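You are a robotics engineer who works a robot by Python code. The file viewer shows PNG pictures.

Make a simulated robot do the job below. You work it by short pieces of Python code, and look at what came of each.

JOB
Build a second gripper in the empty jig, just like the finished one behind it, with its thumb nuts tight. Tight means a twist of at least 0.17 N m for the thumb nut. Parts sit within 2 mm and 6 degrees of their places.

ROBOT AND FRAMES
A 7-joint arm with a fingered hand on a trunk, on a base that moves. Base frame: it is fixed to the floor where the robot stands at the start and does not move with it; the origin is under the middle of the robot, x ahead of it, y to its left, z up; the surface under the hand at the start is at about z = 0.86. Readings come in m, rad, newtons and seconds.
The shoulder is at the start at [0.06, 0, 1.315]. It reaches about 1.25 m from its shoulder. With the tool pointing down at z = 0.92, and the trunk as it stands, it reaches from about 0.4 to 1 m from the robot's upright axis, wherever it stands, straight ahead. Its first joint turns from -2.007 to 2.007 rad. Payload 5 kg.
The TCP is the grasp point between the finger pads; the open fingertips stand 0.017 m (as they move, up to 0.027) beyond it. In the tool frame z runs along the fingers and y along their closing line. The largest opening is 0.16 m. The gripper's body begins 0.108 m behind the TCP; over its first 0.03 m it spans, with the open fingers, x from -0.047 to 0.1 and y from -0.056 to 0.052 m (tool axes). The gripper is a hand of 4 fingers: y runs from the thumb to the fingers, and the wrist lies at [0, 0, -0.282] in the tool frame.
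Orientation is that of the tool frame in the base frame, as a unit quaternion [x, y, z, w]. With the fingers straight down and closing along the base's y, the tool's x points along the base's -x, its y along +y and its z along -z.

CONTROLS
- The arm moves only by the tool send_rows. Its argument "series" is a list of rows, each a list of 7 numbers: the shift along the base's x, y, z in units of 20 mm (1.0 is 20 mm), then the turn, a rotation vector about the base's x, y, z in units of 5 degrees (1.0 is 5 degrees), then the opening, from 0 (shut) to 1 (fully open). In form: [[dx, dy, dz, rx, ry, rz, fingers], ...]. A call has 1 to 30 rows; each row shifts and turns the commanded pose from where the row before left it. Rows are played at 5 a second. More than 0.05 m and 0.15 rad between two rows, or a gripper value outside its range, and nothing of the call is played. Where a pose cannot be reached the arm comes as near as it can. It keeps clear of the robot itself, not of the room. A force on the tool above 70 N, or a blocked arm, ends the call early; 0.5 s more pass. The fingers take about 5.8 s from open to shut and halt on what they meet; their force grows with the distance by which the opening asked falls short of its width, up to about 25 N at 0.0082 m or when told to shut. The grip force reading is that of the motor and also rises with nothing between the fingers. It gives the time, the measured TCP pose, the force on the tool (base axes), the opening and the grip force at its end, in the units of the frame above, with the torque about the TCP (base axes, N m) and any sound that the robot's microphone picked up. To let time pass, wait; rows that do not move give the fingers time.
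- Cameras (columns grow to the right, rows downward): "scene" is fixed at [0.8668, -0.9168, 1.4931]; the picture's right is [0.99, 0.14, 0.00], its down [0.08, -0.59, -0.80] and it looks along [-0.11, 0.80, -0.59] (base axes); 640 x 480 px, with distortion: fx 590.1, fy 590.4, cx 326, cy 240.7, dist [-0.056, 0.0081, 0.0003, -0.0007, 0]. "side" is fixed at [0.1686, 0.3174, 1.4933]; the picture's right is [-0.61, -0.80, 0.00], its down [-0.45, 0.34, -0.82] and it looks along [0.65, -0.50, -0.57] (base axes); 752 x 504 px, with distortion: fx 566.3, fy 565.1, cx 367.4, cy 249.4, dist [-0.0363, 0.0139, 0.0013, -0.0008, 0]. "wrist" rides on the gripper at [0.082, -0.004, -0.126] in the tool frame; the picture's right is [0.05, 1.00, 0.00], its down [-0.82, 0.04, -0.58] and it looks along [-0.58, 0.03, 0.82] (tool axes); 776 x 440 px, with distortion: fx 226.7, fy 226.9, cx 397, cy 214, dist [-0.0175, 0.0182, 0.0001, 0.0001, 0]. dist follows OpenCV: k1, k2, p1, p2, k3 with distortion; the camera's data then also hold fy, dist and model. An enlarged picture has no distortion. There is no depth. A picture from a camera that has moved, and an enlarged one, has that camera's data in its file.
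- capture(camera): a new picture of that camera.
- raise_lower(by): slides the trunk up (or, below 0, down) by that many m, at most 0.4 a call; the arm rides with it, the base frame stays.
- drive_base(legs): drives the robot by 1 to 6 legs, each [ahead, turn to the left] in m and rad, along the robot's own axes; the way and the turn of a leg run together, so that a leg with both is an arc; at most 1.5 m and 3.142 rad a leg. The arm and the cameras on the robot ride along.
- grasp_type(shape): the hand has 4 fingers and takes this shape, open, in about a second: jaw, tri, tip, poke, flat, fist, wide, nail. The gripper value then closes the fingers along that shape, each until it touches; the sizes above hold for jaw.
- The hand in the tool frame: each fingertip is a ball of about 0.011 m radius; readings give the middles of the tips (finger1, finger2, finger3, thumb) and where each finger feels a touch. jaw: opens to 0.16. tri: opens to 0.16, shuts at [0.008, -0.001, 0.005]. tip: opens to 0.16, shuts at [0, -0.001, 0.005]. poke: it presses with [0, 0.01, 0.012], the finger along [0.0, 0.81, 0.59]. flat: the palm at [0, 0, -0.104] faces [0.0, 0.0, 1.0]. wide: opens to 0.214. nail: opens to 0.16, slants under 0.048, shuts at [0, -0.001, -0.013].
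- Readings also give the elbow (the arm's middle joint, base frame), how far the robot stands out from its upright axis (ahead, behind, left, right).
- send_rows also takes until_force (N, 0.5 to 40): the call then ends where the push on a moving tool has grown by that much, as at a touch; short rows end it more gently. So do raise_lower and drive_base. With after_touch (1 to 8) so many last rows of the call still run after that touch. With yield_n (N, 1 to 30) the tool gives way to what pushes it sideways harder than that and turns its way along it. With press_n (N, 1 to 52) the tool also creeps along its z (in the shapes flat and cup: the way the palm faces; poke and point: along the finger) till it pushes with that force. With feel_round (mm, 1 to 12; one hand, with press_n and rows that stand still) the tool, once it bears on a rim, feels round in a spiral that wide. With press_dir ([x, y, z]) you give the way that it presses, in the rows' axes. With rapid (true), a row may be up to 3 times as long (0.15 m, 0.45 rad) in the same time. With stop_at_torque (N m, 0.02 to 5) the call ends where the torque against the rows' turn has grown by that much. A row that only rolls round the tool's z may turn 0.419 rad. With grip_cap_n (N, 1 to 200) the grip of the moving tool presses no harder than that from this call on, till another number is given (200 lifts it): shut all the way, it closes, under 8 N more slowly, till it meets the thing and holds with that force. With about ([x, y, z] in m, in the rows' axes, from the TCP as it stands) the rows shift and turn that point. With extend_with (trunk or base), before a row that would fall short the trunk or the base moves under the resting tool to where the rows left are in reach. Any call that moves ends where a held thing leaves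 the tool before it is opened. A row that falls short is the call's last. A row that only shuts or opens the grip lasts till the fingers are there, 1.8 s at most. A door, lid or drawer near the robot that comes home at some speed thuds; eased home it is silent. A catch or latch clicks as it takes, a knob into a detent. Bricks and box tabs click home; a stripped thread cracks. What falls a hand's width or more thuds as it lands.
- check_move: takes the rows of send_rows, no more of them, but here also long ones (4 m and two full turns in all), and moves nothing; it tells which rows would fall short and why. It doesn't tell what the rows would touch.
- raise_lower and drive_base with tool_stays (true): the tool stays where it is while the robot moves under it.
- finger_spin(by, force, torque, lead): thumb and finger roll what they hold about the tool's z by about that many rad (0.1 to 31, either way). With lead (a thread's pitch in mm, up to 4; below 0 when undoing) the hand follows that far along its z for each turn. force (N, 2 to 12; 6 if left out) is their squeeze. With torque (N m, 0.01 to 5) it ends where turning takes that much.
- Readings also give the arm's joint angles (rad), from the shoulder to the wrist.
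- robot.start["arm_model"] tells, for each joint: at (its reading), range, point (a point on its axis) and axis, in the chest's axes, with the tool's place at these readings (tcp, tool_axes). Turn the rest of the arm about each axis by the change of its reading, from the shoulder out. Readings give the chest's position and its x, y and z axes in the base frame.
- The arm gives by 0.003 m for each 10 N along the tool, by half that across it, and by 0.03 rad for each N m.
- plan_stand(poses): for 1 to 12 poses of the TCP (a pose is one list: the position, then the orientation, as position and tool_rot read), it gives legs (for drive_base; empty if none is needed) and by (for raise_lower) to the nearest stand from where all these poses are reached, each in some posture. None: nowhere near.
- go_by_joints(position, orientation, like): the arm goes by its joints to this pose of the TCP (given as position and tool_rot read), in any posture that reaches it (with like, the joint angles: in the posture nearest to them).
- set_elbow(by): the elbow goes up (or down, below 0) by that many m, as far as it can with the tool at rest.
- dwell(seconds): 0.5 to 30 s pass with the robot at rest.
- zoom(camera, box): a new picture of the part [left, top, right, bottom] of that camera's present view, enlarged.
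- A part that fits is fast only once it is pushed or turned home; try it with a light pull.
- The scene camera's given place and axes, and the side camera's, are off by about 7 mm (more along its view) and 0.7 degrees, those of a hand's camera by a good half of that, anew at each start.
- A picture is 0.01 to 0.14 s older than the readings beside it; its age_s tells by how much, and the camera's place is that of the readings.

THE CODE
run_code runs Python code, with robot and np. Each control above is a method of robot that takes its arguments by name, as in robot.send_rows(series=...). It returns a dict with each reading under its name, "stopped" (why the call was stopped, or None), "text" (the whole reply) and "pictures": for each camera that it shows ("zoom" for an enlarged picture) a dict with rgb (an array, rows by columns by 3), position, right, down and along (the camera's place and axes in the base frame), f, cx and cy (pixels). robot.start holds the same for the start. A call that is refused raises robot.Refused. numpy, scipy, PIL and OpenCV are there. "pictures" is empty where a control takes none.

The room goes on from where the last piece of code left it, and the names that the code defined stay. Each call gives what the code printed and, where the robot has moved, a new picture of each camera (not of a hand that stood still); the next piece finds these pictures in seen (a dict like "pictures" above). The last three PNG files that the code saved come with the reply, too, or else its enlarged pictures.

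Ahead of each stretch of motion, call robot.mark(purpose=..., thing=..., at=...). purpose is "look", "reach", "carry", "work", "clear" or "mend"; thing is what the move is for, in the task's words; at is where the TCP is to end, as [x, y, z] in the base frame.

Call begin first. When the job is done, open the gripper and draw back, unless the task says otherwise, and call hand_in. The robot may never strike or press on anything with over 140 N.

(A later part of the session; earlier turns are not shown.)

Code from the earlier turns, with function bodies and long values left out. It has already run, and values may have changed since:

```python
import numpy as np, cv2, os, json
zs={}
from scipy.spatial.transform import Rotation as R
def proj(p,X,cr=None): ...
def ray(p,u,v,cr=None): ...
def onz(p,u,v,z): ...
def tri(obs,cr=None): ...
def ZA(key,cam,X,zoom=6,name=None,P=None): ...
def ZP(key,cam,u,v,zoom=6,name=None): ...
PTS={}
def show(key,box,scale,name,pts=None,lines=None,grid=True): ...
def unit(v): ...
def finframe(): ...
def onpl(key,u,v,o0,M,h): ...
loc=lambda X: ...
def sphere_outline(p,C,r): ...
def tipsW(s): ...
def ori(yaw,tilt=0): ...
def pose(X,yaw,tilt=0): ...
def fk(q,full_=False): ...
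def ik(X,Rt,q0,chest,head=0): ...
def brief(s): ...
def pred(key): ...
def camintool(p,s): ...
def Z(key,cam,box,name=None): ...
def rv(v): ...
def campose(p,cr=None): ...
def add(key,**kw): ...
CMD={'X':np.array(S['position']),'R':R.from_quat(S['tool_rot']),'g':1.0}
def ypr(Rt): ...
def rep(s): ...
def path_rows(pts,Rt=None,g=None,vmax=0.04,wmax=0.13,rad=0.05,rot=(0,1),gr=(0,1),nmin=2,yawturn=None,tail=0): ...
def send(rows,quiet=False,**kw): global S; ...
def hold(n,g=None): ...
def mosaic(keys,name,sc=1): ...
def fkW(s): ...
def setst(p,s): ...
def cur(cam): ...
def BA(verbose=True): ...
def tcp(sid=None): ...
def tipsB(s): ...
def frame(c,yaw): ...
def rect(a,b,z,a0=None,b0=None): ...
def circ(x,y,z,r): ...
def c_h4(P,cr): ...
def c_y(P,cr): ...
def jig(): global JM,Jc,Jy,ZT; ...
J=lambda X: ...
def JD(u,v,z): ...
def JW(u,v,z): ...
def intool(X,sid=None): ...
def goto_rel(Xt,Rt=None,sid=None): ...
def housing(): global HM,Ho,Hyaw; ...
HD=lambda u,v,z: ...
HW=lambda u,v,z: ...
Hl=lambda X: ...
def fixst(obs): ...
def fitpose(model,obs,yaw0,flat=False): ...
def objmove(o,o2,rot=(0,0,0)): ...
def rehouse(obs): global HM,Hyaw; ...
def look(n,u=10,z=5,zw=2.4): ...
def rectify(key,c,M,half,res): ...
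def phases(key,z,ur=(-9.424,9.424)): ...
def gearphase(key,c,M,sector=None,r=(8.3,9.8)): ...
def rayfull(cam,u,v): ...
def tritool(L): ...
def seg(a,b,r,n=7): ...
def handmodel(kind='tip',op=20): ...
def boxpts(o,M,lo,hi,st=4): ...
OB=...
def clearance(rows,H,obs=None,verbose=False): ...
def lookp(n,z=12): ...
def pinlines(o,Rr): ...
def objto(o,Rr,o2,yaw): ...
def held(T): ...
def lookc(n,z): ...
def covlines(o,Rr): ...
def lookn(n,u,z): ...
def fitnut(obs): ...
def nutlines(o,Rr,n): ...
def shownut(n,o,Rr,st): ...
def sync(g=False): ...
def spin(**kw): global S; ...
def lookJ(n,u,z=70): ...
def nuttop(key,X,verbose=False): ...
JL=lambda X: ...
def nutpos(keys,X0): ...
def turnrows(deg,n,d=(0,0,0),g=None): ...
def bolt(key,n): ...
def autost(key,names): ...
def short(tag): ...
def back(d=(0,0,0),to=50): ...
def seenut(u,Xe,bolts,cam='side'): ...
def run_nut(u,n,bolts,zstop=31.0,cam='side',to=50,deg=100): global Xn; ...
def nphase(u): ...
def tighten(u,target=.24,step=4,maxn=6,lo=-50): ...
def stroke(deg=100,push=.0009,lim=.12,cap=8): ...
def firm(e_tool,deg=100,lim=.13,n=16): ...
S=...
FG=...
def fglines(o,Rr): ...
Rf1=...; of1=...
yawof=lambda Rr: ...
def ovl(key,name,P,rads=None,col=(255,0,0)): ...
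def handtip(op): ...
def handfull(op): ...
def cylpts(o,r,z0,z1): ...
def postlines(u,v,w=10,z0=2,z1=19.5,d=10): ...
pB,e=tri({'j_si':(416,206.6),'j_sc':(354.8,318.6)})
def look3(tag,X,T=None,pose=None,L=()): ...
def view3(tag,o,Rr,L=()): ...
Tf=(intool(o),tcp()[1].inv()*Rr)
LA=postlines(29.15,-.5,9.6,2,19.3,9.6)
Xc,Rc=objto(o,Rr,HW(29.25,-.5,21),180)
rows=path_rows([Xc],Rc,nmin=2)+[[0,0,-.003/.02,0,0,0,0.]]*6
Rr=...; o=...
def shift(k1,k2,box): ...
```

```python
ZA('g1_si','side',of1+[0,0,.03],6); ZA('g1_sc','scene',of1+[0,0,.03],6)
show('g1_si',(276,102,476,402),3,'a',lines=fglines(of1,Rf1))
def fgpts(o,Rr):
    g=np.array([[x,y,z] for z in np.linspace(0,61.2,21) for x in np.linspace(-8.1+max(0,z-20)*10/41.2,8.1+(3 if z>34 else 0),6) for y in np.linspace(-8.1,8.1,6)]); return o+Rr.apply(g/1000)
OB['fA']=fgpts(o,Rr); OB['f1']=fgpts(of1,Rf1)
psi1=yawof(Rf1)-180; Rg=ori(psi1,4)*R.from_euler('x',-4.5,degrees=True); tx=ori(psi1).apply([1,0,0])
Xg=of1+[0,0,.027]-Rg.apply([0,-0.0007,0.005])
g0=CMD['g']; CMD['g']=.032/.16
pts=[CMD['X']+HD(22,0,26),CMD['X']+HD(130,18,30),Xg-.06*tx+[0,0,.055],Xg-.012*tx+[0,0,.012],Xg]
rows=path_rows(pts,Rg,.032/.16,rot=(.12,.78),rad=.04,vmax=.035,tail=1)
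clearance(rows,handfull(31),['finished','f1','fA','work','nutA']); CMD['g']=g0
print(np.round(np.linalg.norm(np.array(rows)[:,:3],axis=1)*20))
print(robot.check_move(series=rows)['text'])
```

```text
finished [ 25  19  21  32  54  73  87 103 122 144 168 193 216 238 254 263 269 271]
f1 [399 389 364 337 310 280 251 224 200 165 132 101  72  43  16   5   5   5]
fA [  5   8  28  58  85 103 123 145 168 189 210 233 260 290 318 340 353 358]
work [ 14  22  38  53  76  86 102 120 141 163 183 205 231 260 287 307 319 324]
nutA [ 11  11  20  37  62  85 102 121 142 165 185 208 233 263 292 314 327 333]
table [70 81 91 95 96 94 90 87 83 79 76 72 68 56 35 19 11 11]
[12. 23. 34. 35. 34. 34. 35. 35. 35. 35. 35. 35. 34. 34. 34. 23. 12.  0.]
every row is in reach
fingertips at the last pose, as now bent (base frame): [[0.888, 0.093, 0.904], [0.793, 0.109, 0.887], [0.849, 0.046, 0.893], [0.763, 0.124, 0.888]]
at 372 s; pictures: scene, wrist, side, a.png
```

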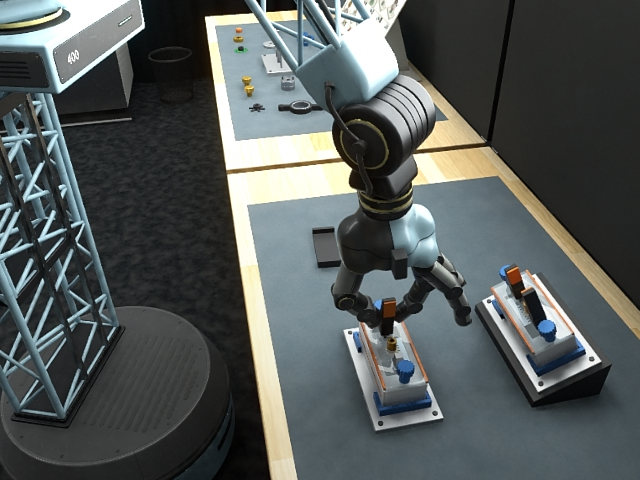

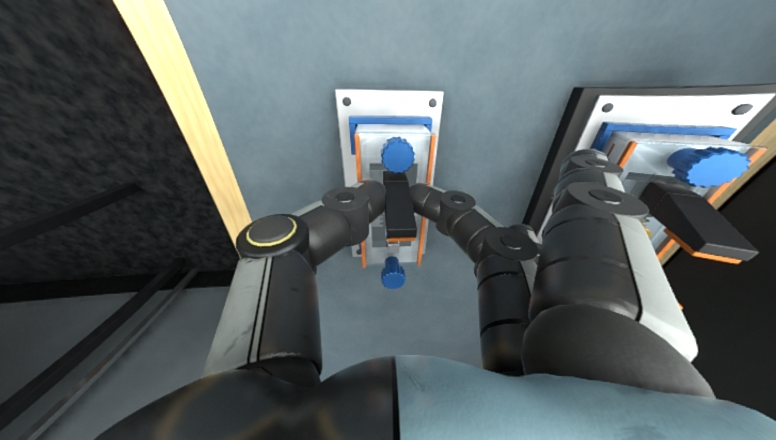

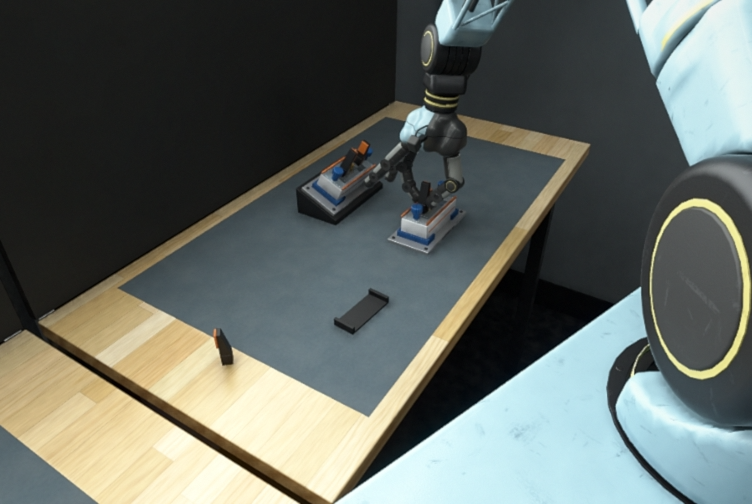

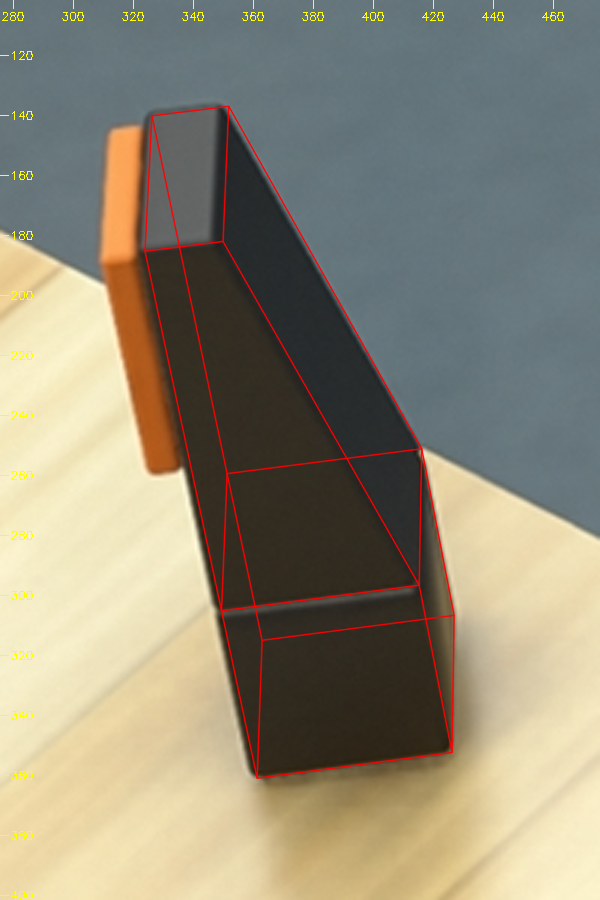

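```python
robot.mark(purpose='clear',thing='finger',at=[float(x) for x in CMD['X']])
send(hold(1,.032/.16),quiet=True); short('open')
assert S['opening']>.029
pts=[CMD['X']+HD(22,0,26),CMD['X']+HD(130,18,30),Xg-.06*tx+[0,0,.055],Xg-.012*tx+[0,0,.012],Xg]
rows=path_rows(pts,Rg,.032/.16,rot=(.12,.76),rad=.04,vmax=.032,tail=1)
robot.mark(purpose='reach',thing='finger',at=[float(x) for x in Xg])
send(rows,quiet=True); short('at f1'); print(S['position'],Xg,S['fingertips'],S.get('touch'))
ZA('n_w','wrist',of1+[0,0,.03],4)
show('n_w',(188,20,588,420),2,'a',lines=fglines(of1,Rf1))
print(intool(of1+[0,0,.027])*1000, ypr(tcp()[1]),psi1)
oA,RA=o,Rr
ZA('o_si','side',HW(0,0,25),6); ZA('o_sc','scene',HW(0,0,25),6)
L=fglines(oA,RA)+postlines(*Hl(pB)[:2],9.6,2,19.3,9.6)+[[PTS['N'+k] for k in 'abcda']]
show('o_si',(216,80,536,420),4,'b',lines=L); show('o_sc',(140,0,500,480),3,'c',lines=L)
```

```text
open t 373.2 J [30.51 -0.7  40.47] yaw -1.4 F [ 0.7 -0.2  0.3] T [0.0, -0.01, 0.03] open 0.0312 grip 0.0  []
at f1 t 377.5 J [495.9  -87.21 -16.13] yaw -47.6 F [0.7 0.3 0.6] T [-0.03, -0.02, 0.02] open 0.0311 grip 0.0  []
[0.7776, 0.1169, 0.8927] [0.7783 0.1158 0.8928] [[0.0304, 0.1246, -0.0154], [-0.0001, 0.0269, 0.0069], [-0.0296, 0.1235, -0.0128], [-0.0001, -0.0287, 0.0045]] None
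[-0.478   0.6469  4.8771] [-117.49    4.05   -4.4 ] -117.28934909545735
at 378 s; pictures: scene, wrist, side, a.png, b.png, c.png
```

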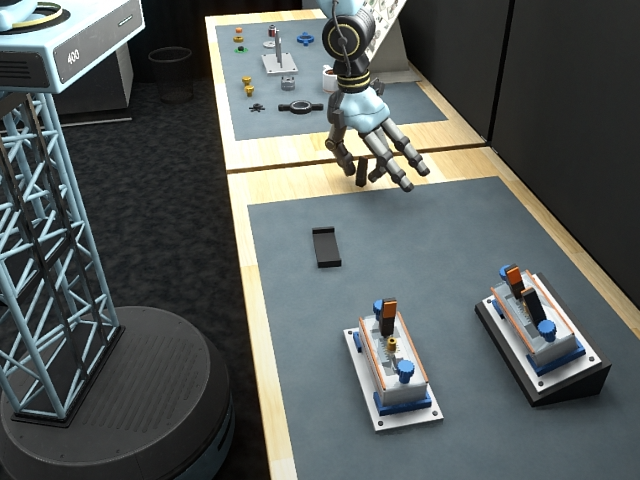

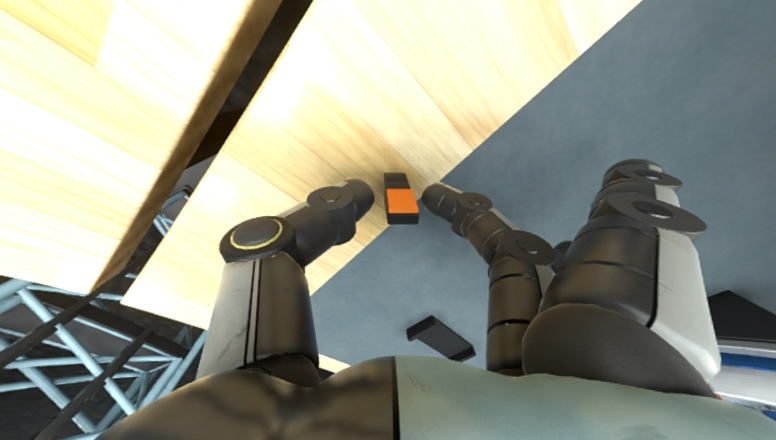

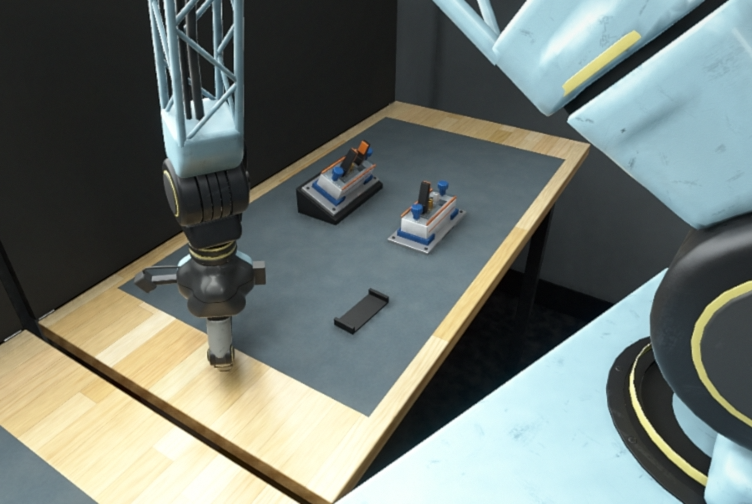

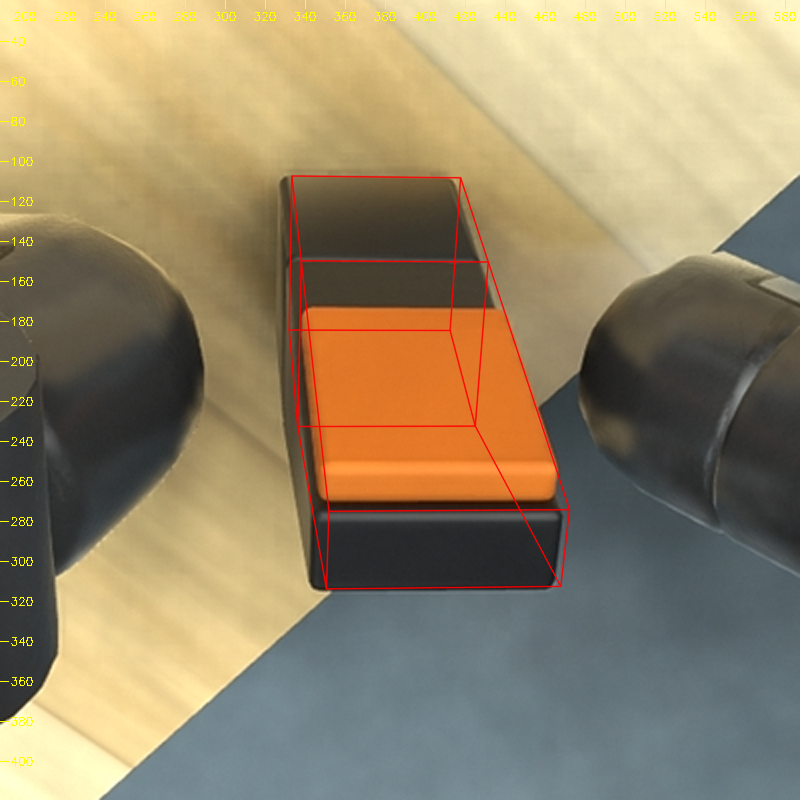

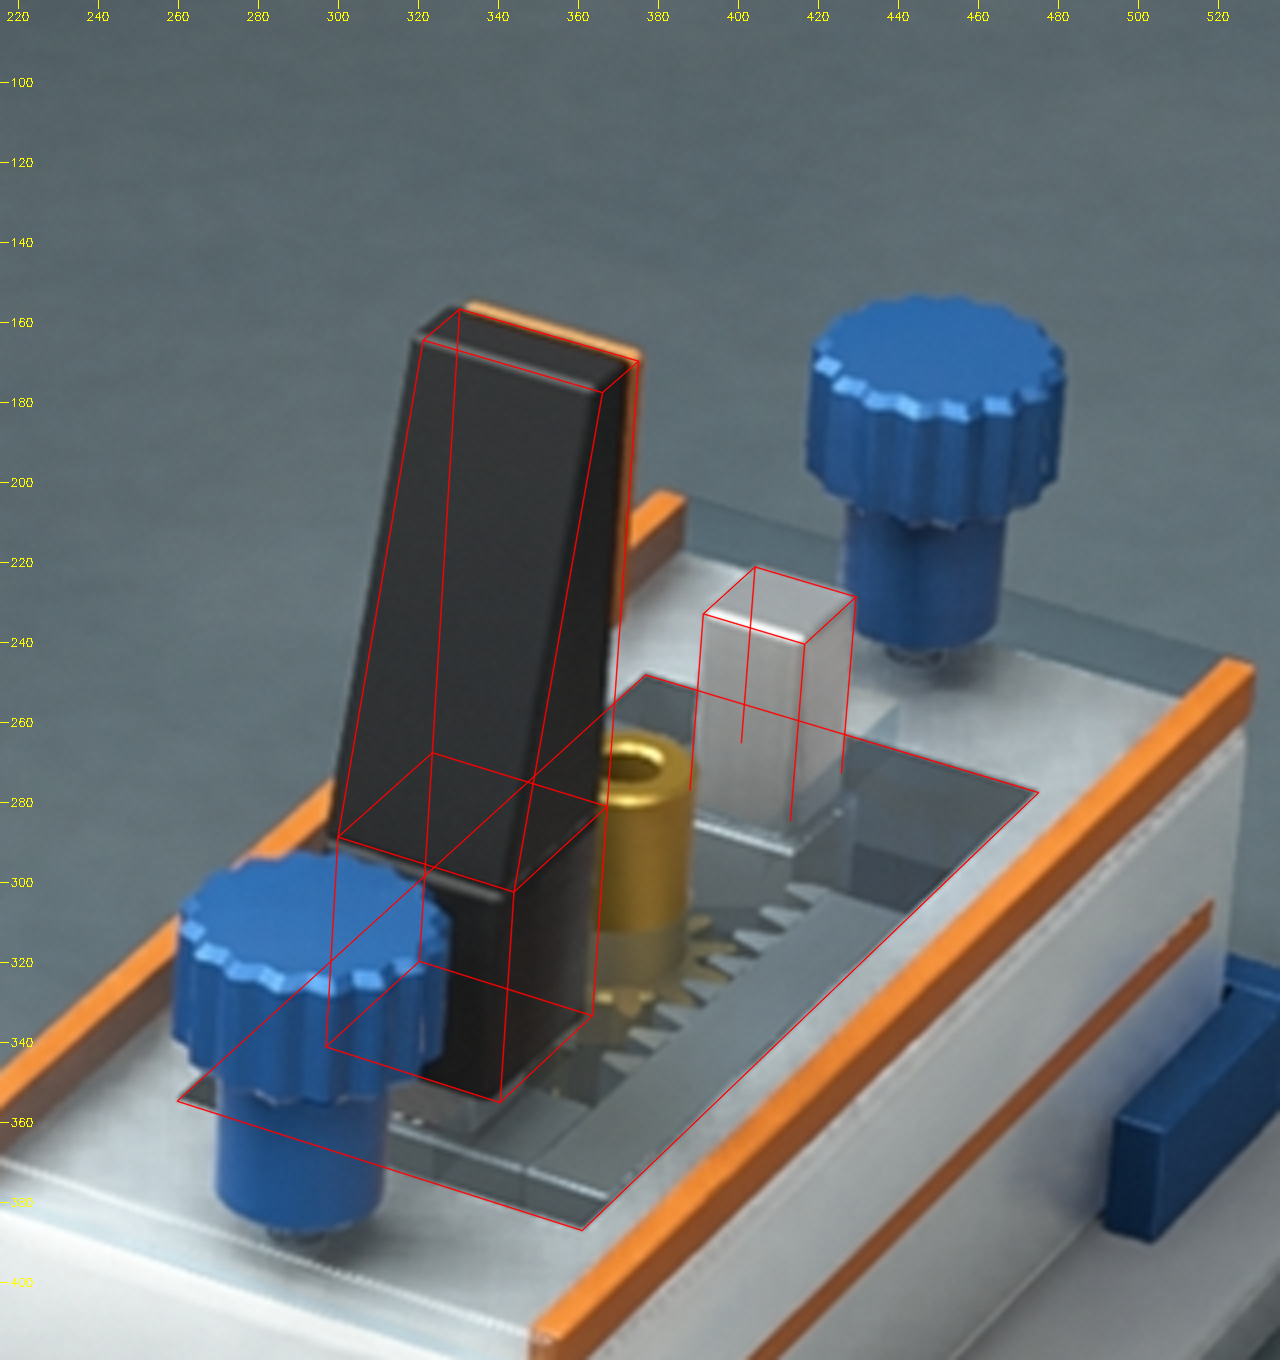

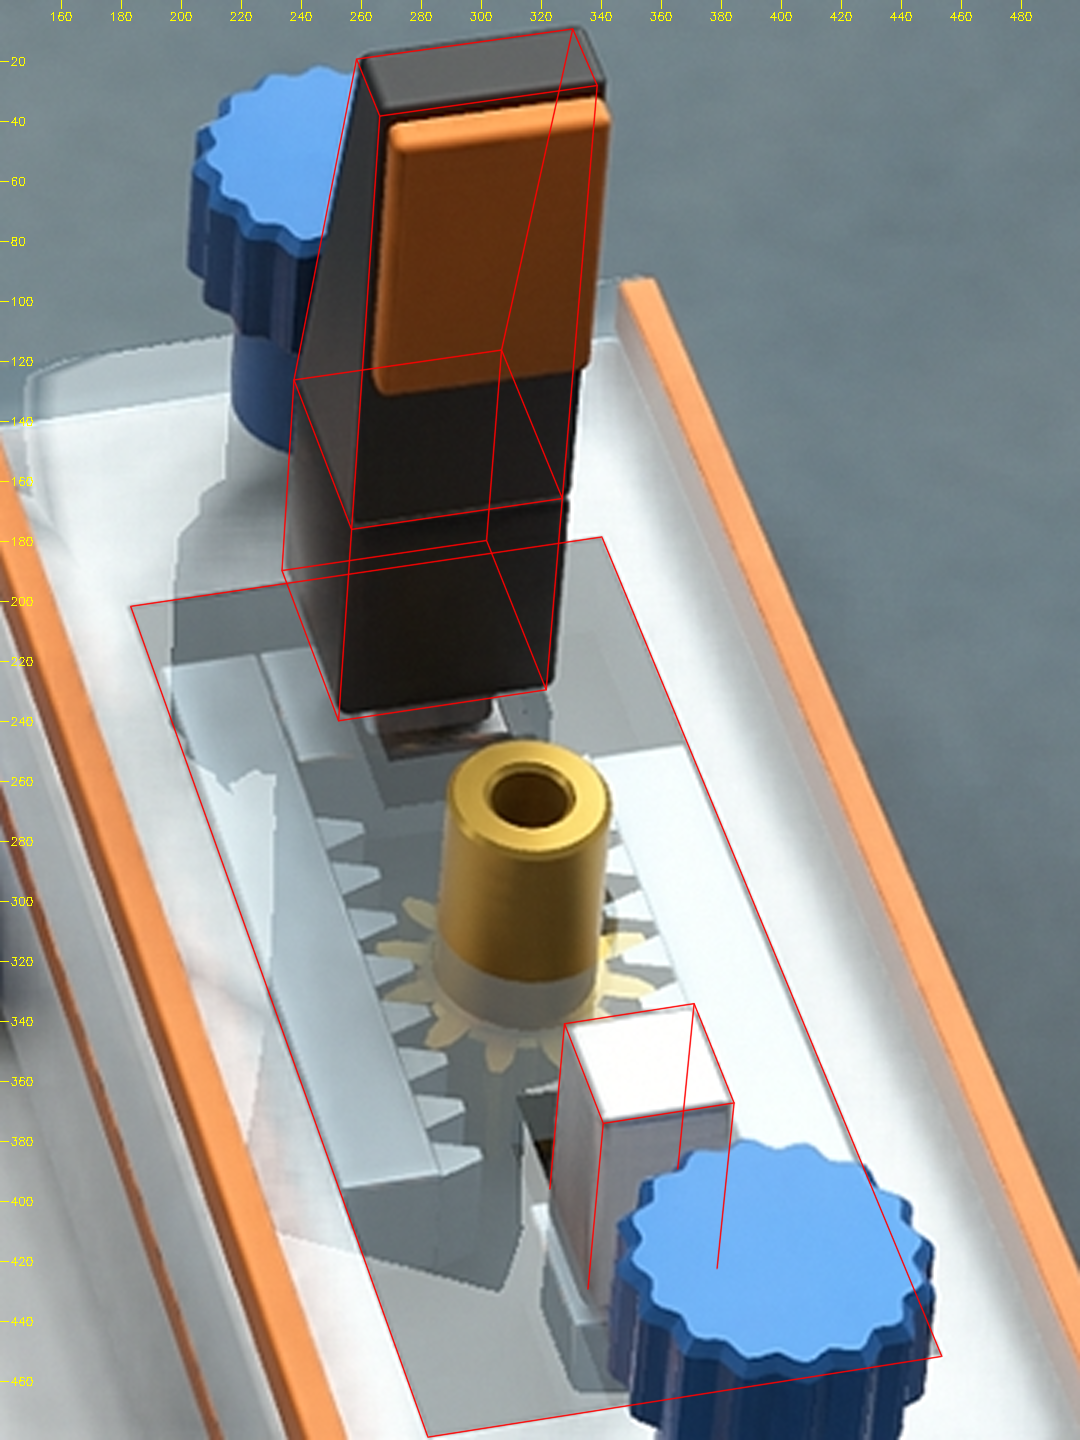

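```python
send(hold(1,0.0),quiet=True,grip_cap_n=20); short('pinch'); print(S['fingertips'],S.get('touch'))
if S['finger_force']<15: send(hold(2,0.0),quiet=True); short('pinch')
ZA('r_w','wrist',of1+[0,0,.03],4); show('r_w',(188,20,588,420),2,'a',lines=fglines(of1,Rf1))
o=of1+[0,0,.001]+ori(psi1).apply([0,-.0008,0]); Rr=Rf1; Tf=(intool(o),tcp()[1].inv()*Rr); print(Tf[0]*1000)
Xc,Rc=objto(o,Rr,HW(-28,-.1,23),0); print(Xc,ypr(Rc))
d=Xc-HW(-28,-.1,23)
pts=[CMD['X']+[0,0,.035],HW(150,14,80)+d,HW(-28,2,84)+d,Xc]
rows=path_rows(pts,Rc,rot=(.06,.66),rad=.04,vmax=.032,tail=1)
part=np.array([[*(Tf[0]+Tf[1].apply(np.array(FG[k])/1000)),0] for k in FG])
clearance(rows,handfull(16),['finished','work','fA','nutB']); clearance(rows,part,['work','fA','nutB'])
```

```text
pinch t 379.2 J [495.7  -87.46 -16.43] yaw -47.6 F [0.3 0.1 0.8] T [-0.02, 0.01, -0.02] open 0.0136 grip 20.0  []
[[0.0305, 0.1102, -0.0022], [0.0, 0.0156, 0.0065], [-0.03, 0.1082, -0.0016], [-0.0001, -0.0181, 0.0031]] [None, [0.0004, 0.0089, 0.0055], None, [0.0, -0.0099, 0.0034]]
[-2.3662 -2.4168 30.3541]
[ 0.8773 -0.4054  0.9628] [-70.69   4.01  -4.49]
finished [274 273 254 233 215 198 180 162 145 130 117 106  96  79  60  49  48  47  44  29  21  21  23]
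work [325 321 298 276 256 238 220 201 183 166 151 137 126 112  98  88  78  77  69  40  22  15  15]
fA [359 353 330 307 286 266 249 229 209 190 170 150 130 110  82  55  35  30  29  33  33  33  33]
nutB [437 431 407 384 362 341 322 304 284 263 243 223 203 182 159 136 111  89  69  41  23  16  16]
table [ 16  29  47  58  66  74  82  89  97 105 113 120 128 135 139 140 141 142 139 114  93  82  82]
work [423 417 390 360 331 301 273 245 217 191 166 142 121 101  85  73  63  63  55  26  11   5   5]
fA [454 448 420 390 361 331 301 272 244 215 188 161 135 107  77  47  20  15  14  28  38  38  38]
nutB [537 530 502 472 443 413 384 354 325 296 268 241 213 185 156 128 100  76  54  26  10  10  10]
table [  5  18  36  47  55  63  71  78  86  94 102 109 117 124 128 129 130 131 128 103  82  71  71]
at 379 s; pictures: scene, wrist, side, a.png
```

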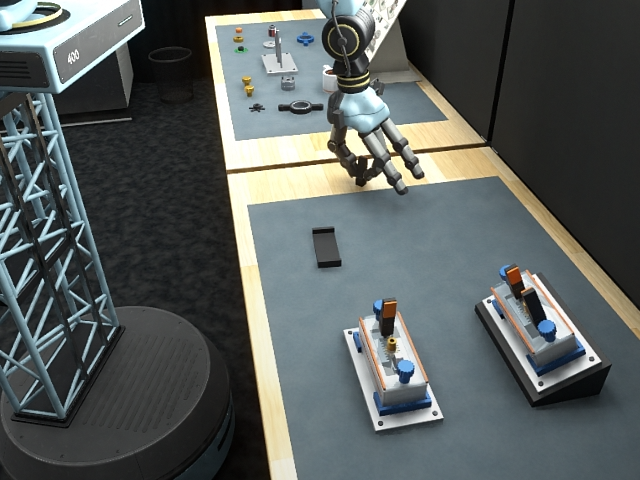

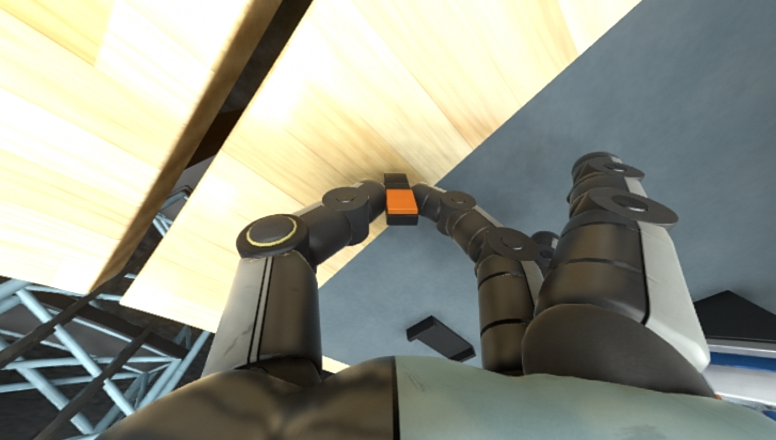

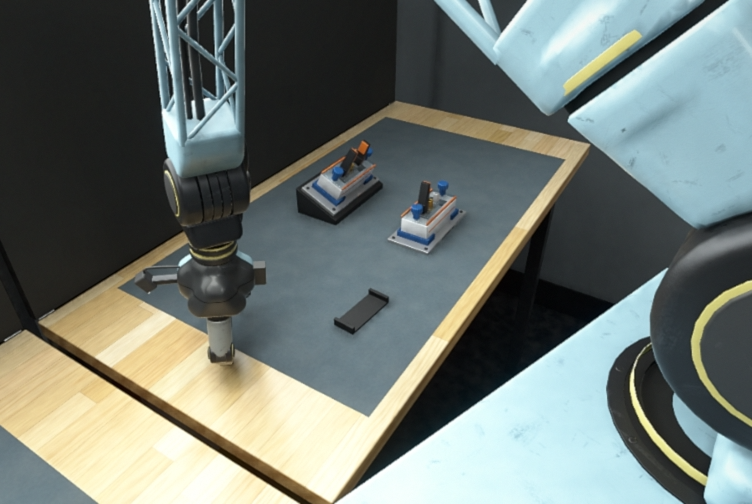

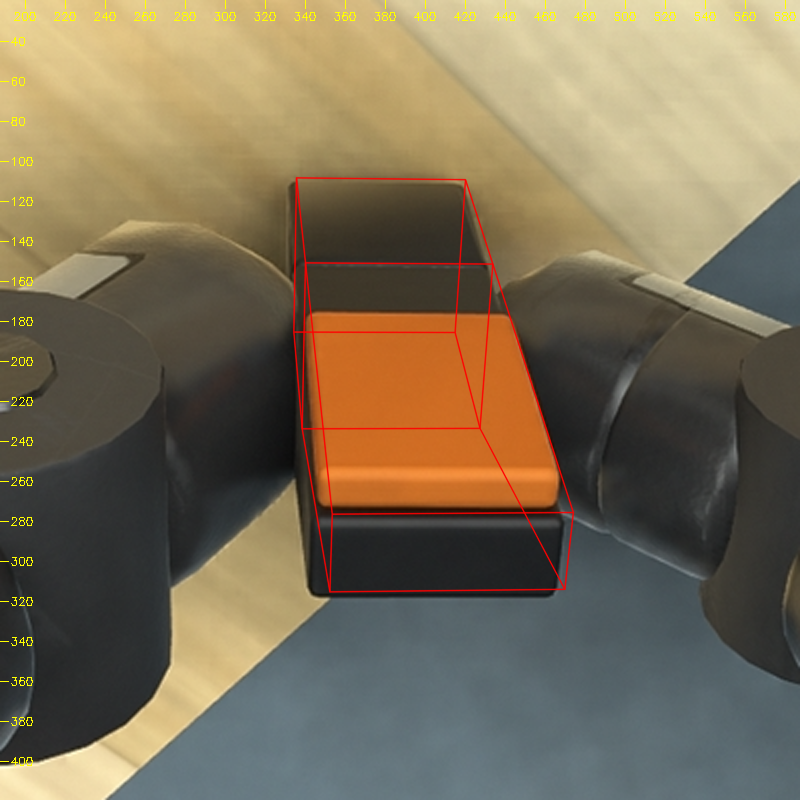

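```python
robot.mark(purpose='carry',thing='finger',at=[float(x) for x in Xc-[0,0,.017]])
send(rows,quiet=True); short('hover'); print(S.get('touch'))
LB=postlines(-28,-.15,9.6,2,19.3,9.6)
o,Rr=look3('s',HW(-28,0,45),Tf,L=LB+[[PTS['N'+k] for k in 'abcda']])
```

```text
hover t 384.0 J [-29.84  -1.38  52.17] yaw -1.1 F [ 0.4  0.1 -0.3] T [0.0, 0.01, 0.0] open 0.0132 grip 20.1  []
[None, [0.0003, 0.0081, 0.0047], None, [0.0003, -0.0086, 0.0034]]
held at [-30.95  -0.48  21.  ] rot u,v [0.1  0.11] yaw -0.28
at 384 s; pictures: scene, wrist, side, a.png, b.png, c.png
```

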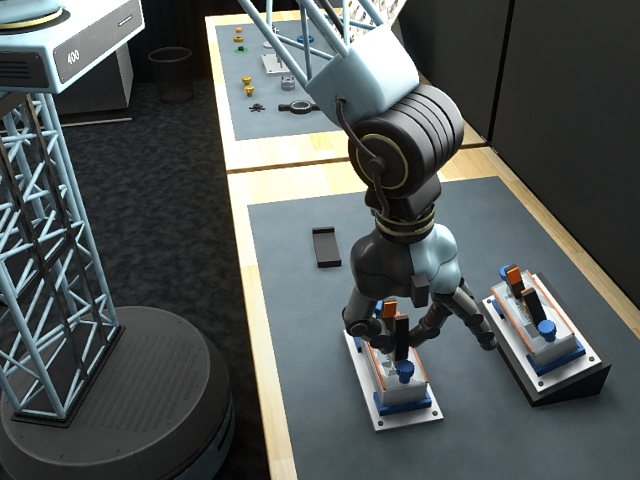

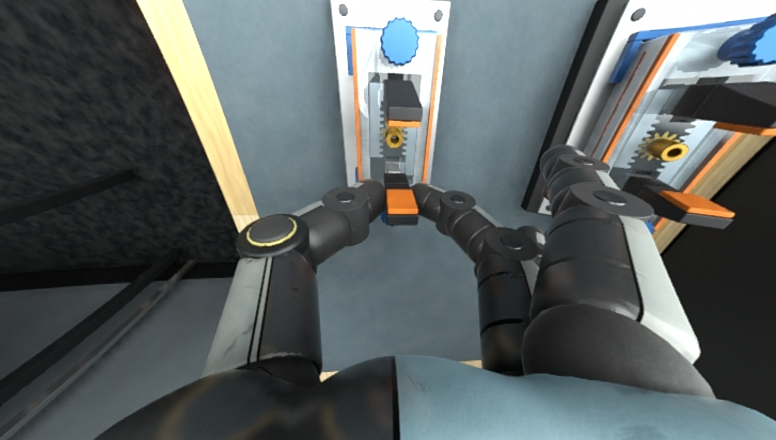

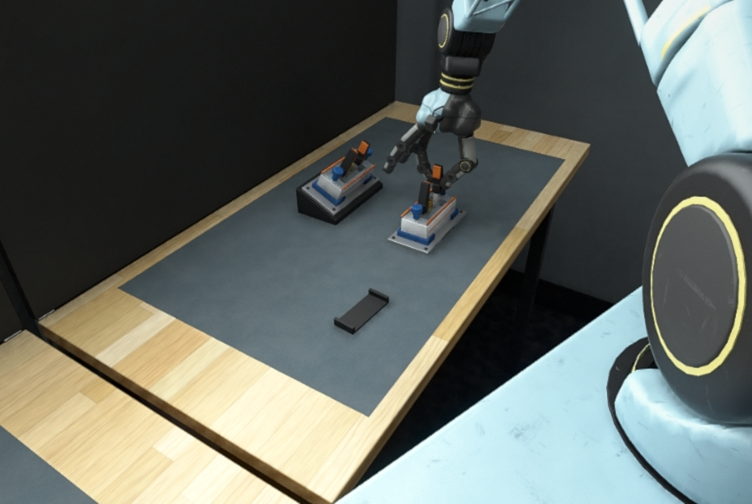

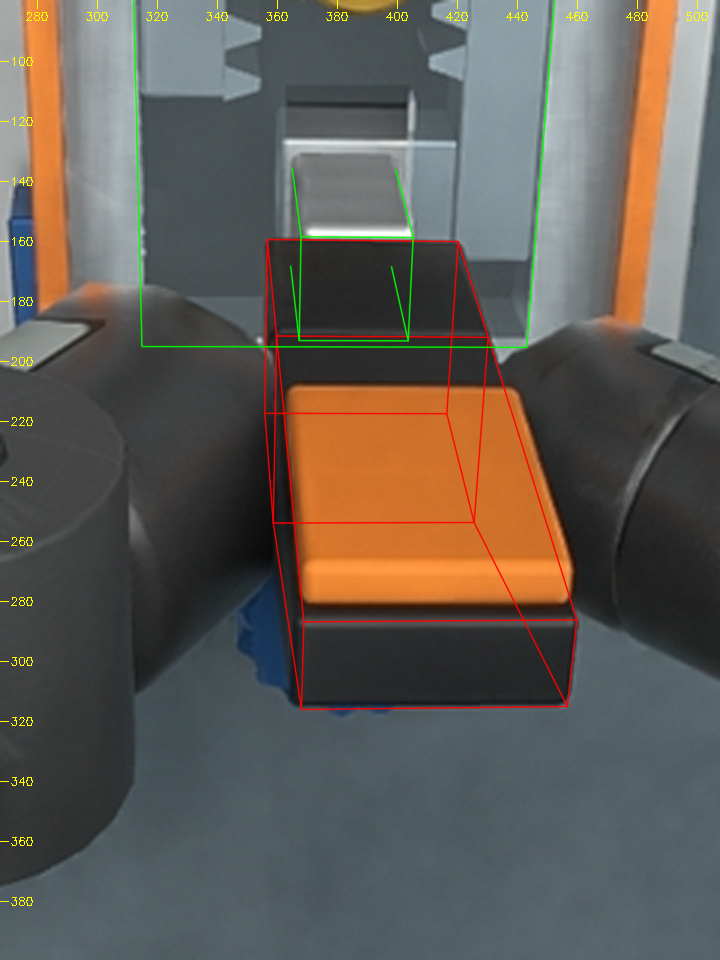

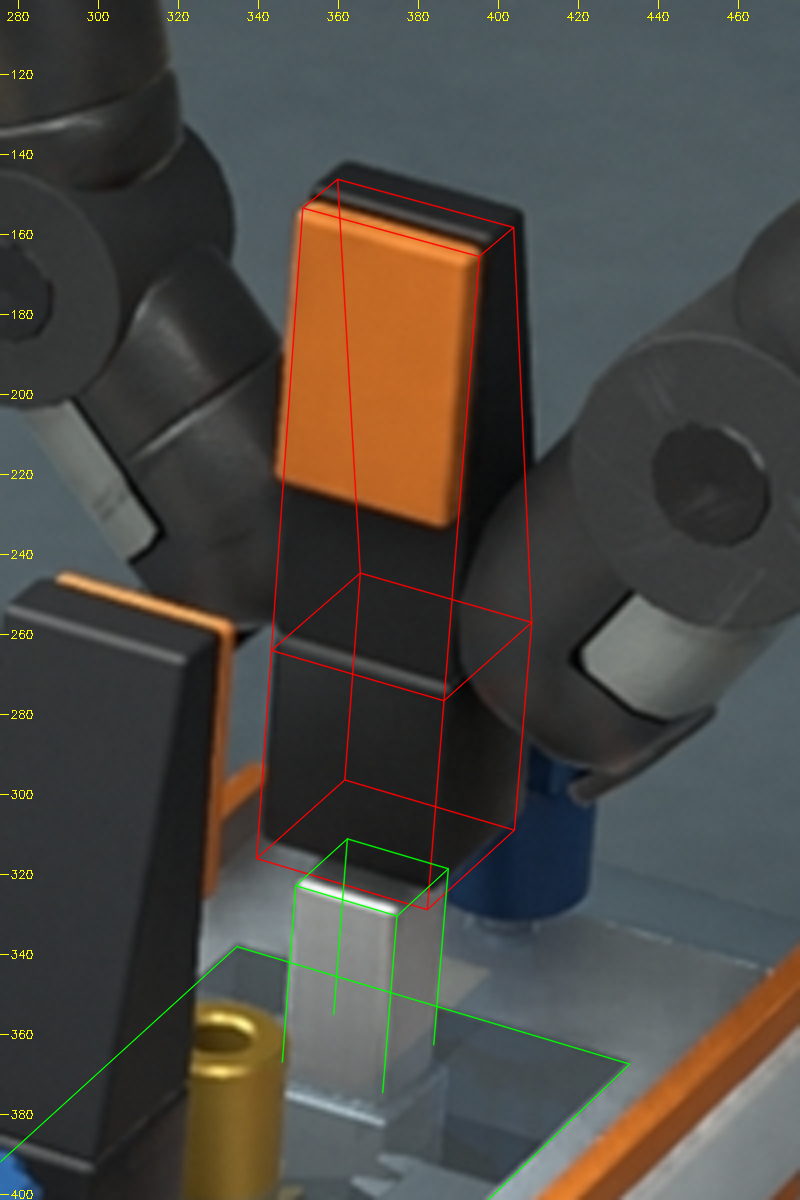

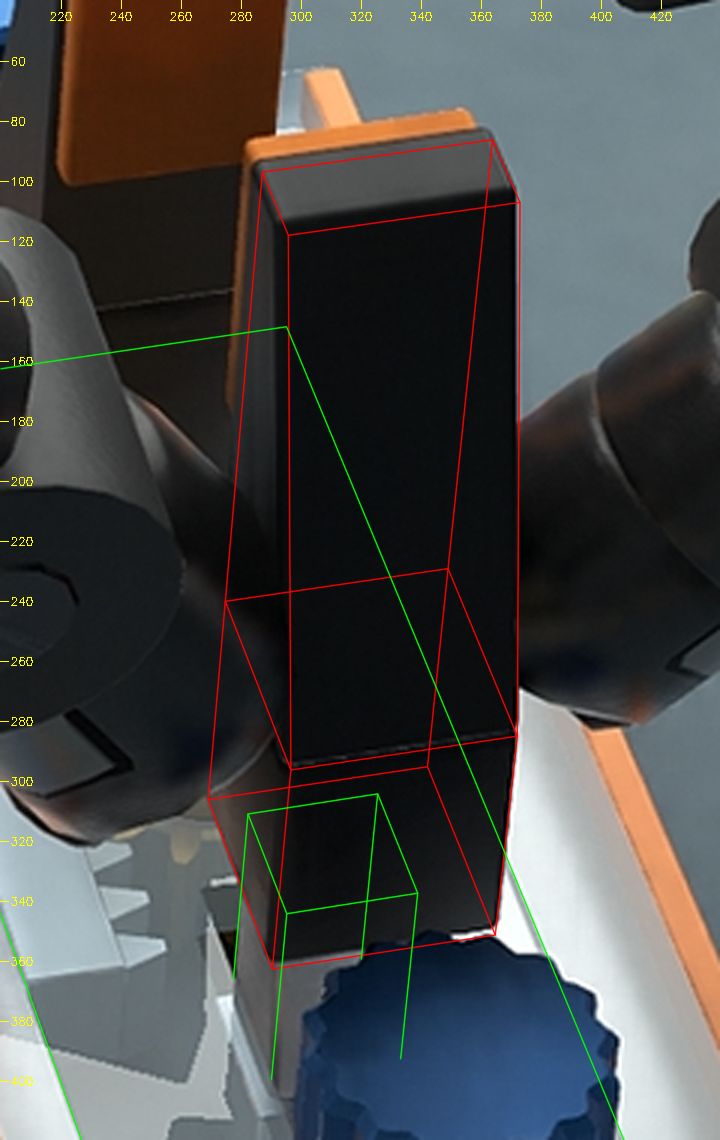

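```python
o,Rr=fitpose(FG,{'s_si':{'tfl':(398,161.5),'tfr':(353,149),'tbl':(406.5,154),'tbr':(361.5,141.5),'sfl':(388,273.7),'sfr':(344,261),'bfl':(383.5,324.5),'bfr':(340,312),'bbl':(405.5,305)},
 's_sc':{'tfl':(284,93.5),'tfr':(361,82.5),'tbr':(371,103),'tbl':(293,114.5),'sbl':(295,295),'sbr':(371,284),'bbl':(290,360.5),'bbr':(364.5,349.5)}},0)
Tf=(intool(o),tcp()[1].inv()*Rr); print(Tf[0]*1000); print(Hl(CMD['X']),Hl(S['position']),Hl(tcp()[0]))
view3('s',o,Rr,LB)
```

```text
u,v,z [-31.6   -0.27  22.36] rot u,v [-0.36  0.44] yaw -0.86 sd [0.18 0.12 0.1  0.16 0.22 0.51] rms 0.7 max 1.6
[-2.9233 -2.5172 28.9453]
[-28.93  -0.48  54.03] [-30.1   -1.64  52.18] [-30.7   -0.61  51.54]
at 384 s; pictures: a.png, b.png, c.png
```

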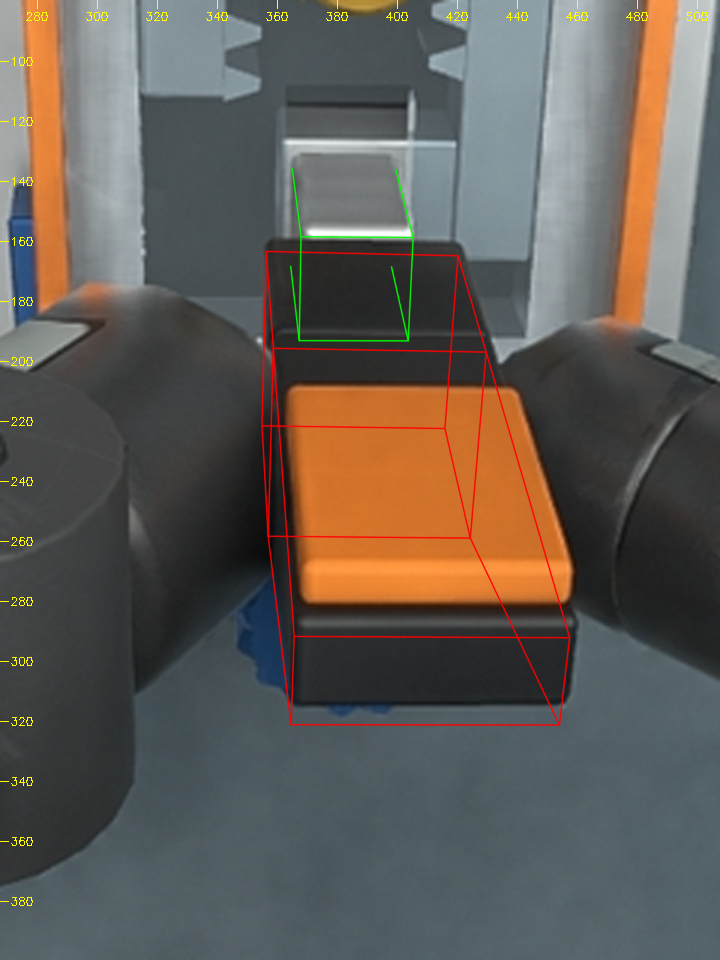

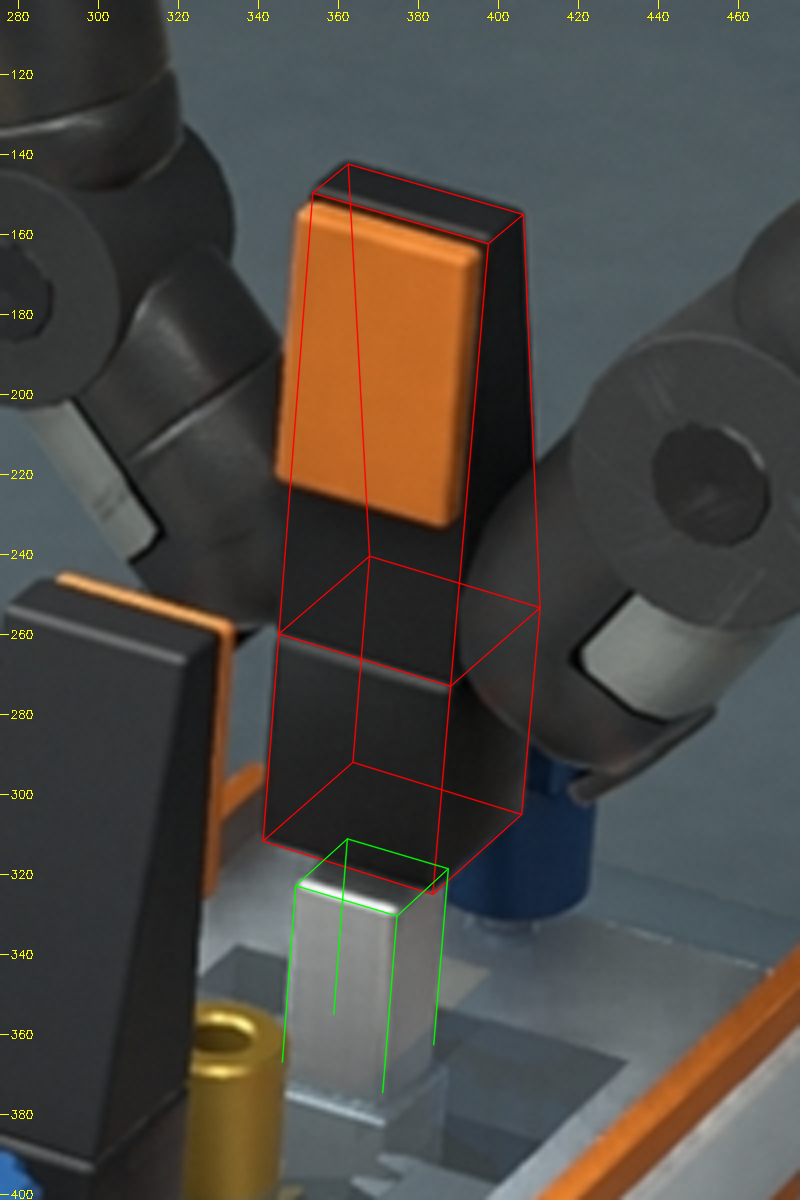

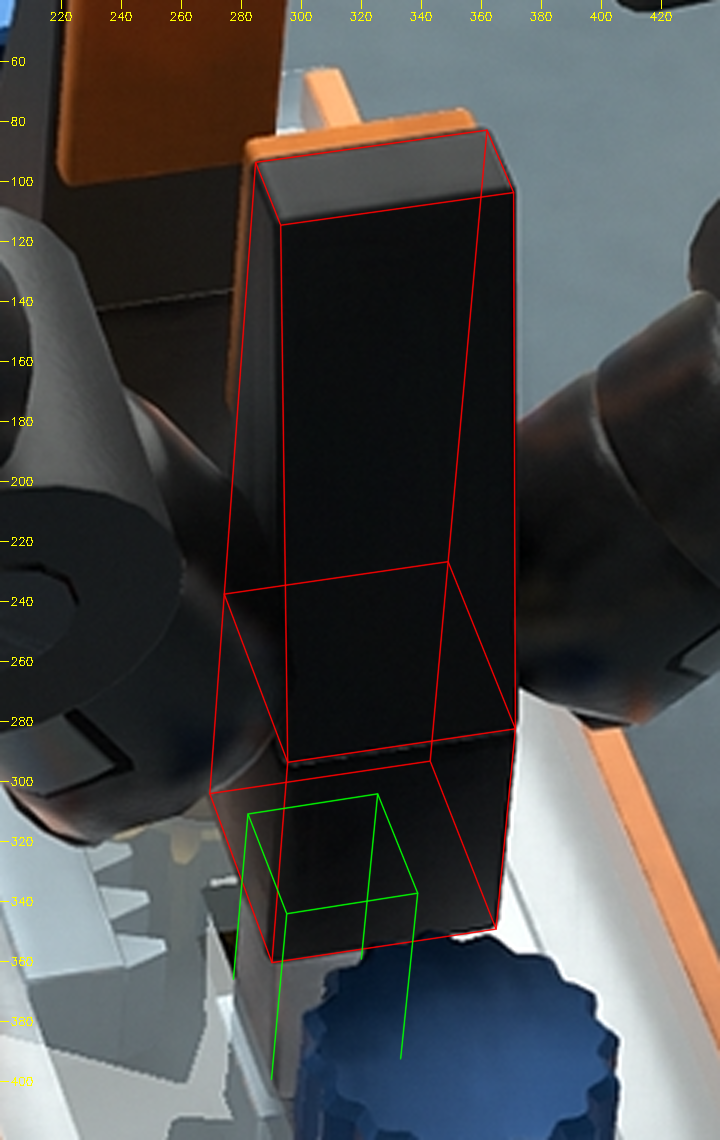

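```python
Xc,Rc=objmove(o,HW(-27.9,-.15,21.6),(0.2,-0.3,0.5))
send(path_rows([Xc],Rc,nmin=2),quiet=True); short('over')
ZA('t_w','wrist',HW(-28,0,45),3); ZA('t_si','side',HW(-28,0,45),6); ZA('t_sc','scene',HW(-28,0,45),6)
def track(X,pairs):
    ob={}
    for k1,k2,box in pairs:
        s=shift(k1,k2,box); print(k2,s); ob[k2]=proj(zs[k1],X)+s[:2]
    X2,e=tri(ob); print('moved',np.round(Hl(X2)-Hl(X),2),np.round(e,2)); return X2-X
dT=track(o+[0,0,.058],[('s_si','t_si',(346,138,410,185)),('s_sc','t_sc',(300,84,378,125))])
o2=o+dT; print(Hl(o2)); Rr2=R.from_rotvec(HM@np.radians([.2,-.3,.5]))*Rr
view3('t',o2,Rr2,LB)
```

```text
over t 384.7 J [-26.25   0.28  52.27] yaw -0.4 F [0.1 0.5 0.5] T [-0.01, 0.0, -0.04] open 0.0132 grip 20.1  []
t_si [-5.68  7.5   0.98]
t_sc [ -6.33 -10.49   0.99]
moved [ 4.09  0.02 -0.99] [0.03 0.03]
[-27.52  -0.25  21.37]
at 385 s; pictures: scene, wrist, side, a.png, b.png, c.png
```

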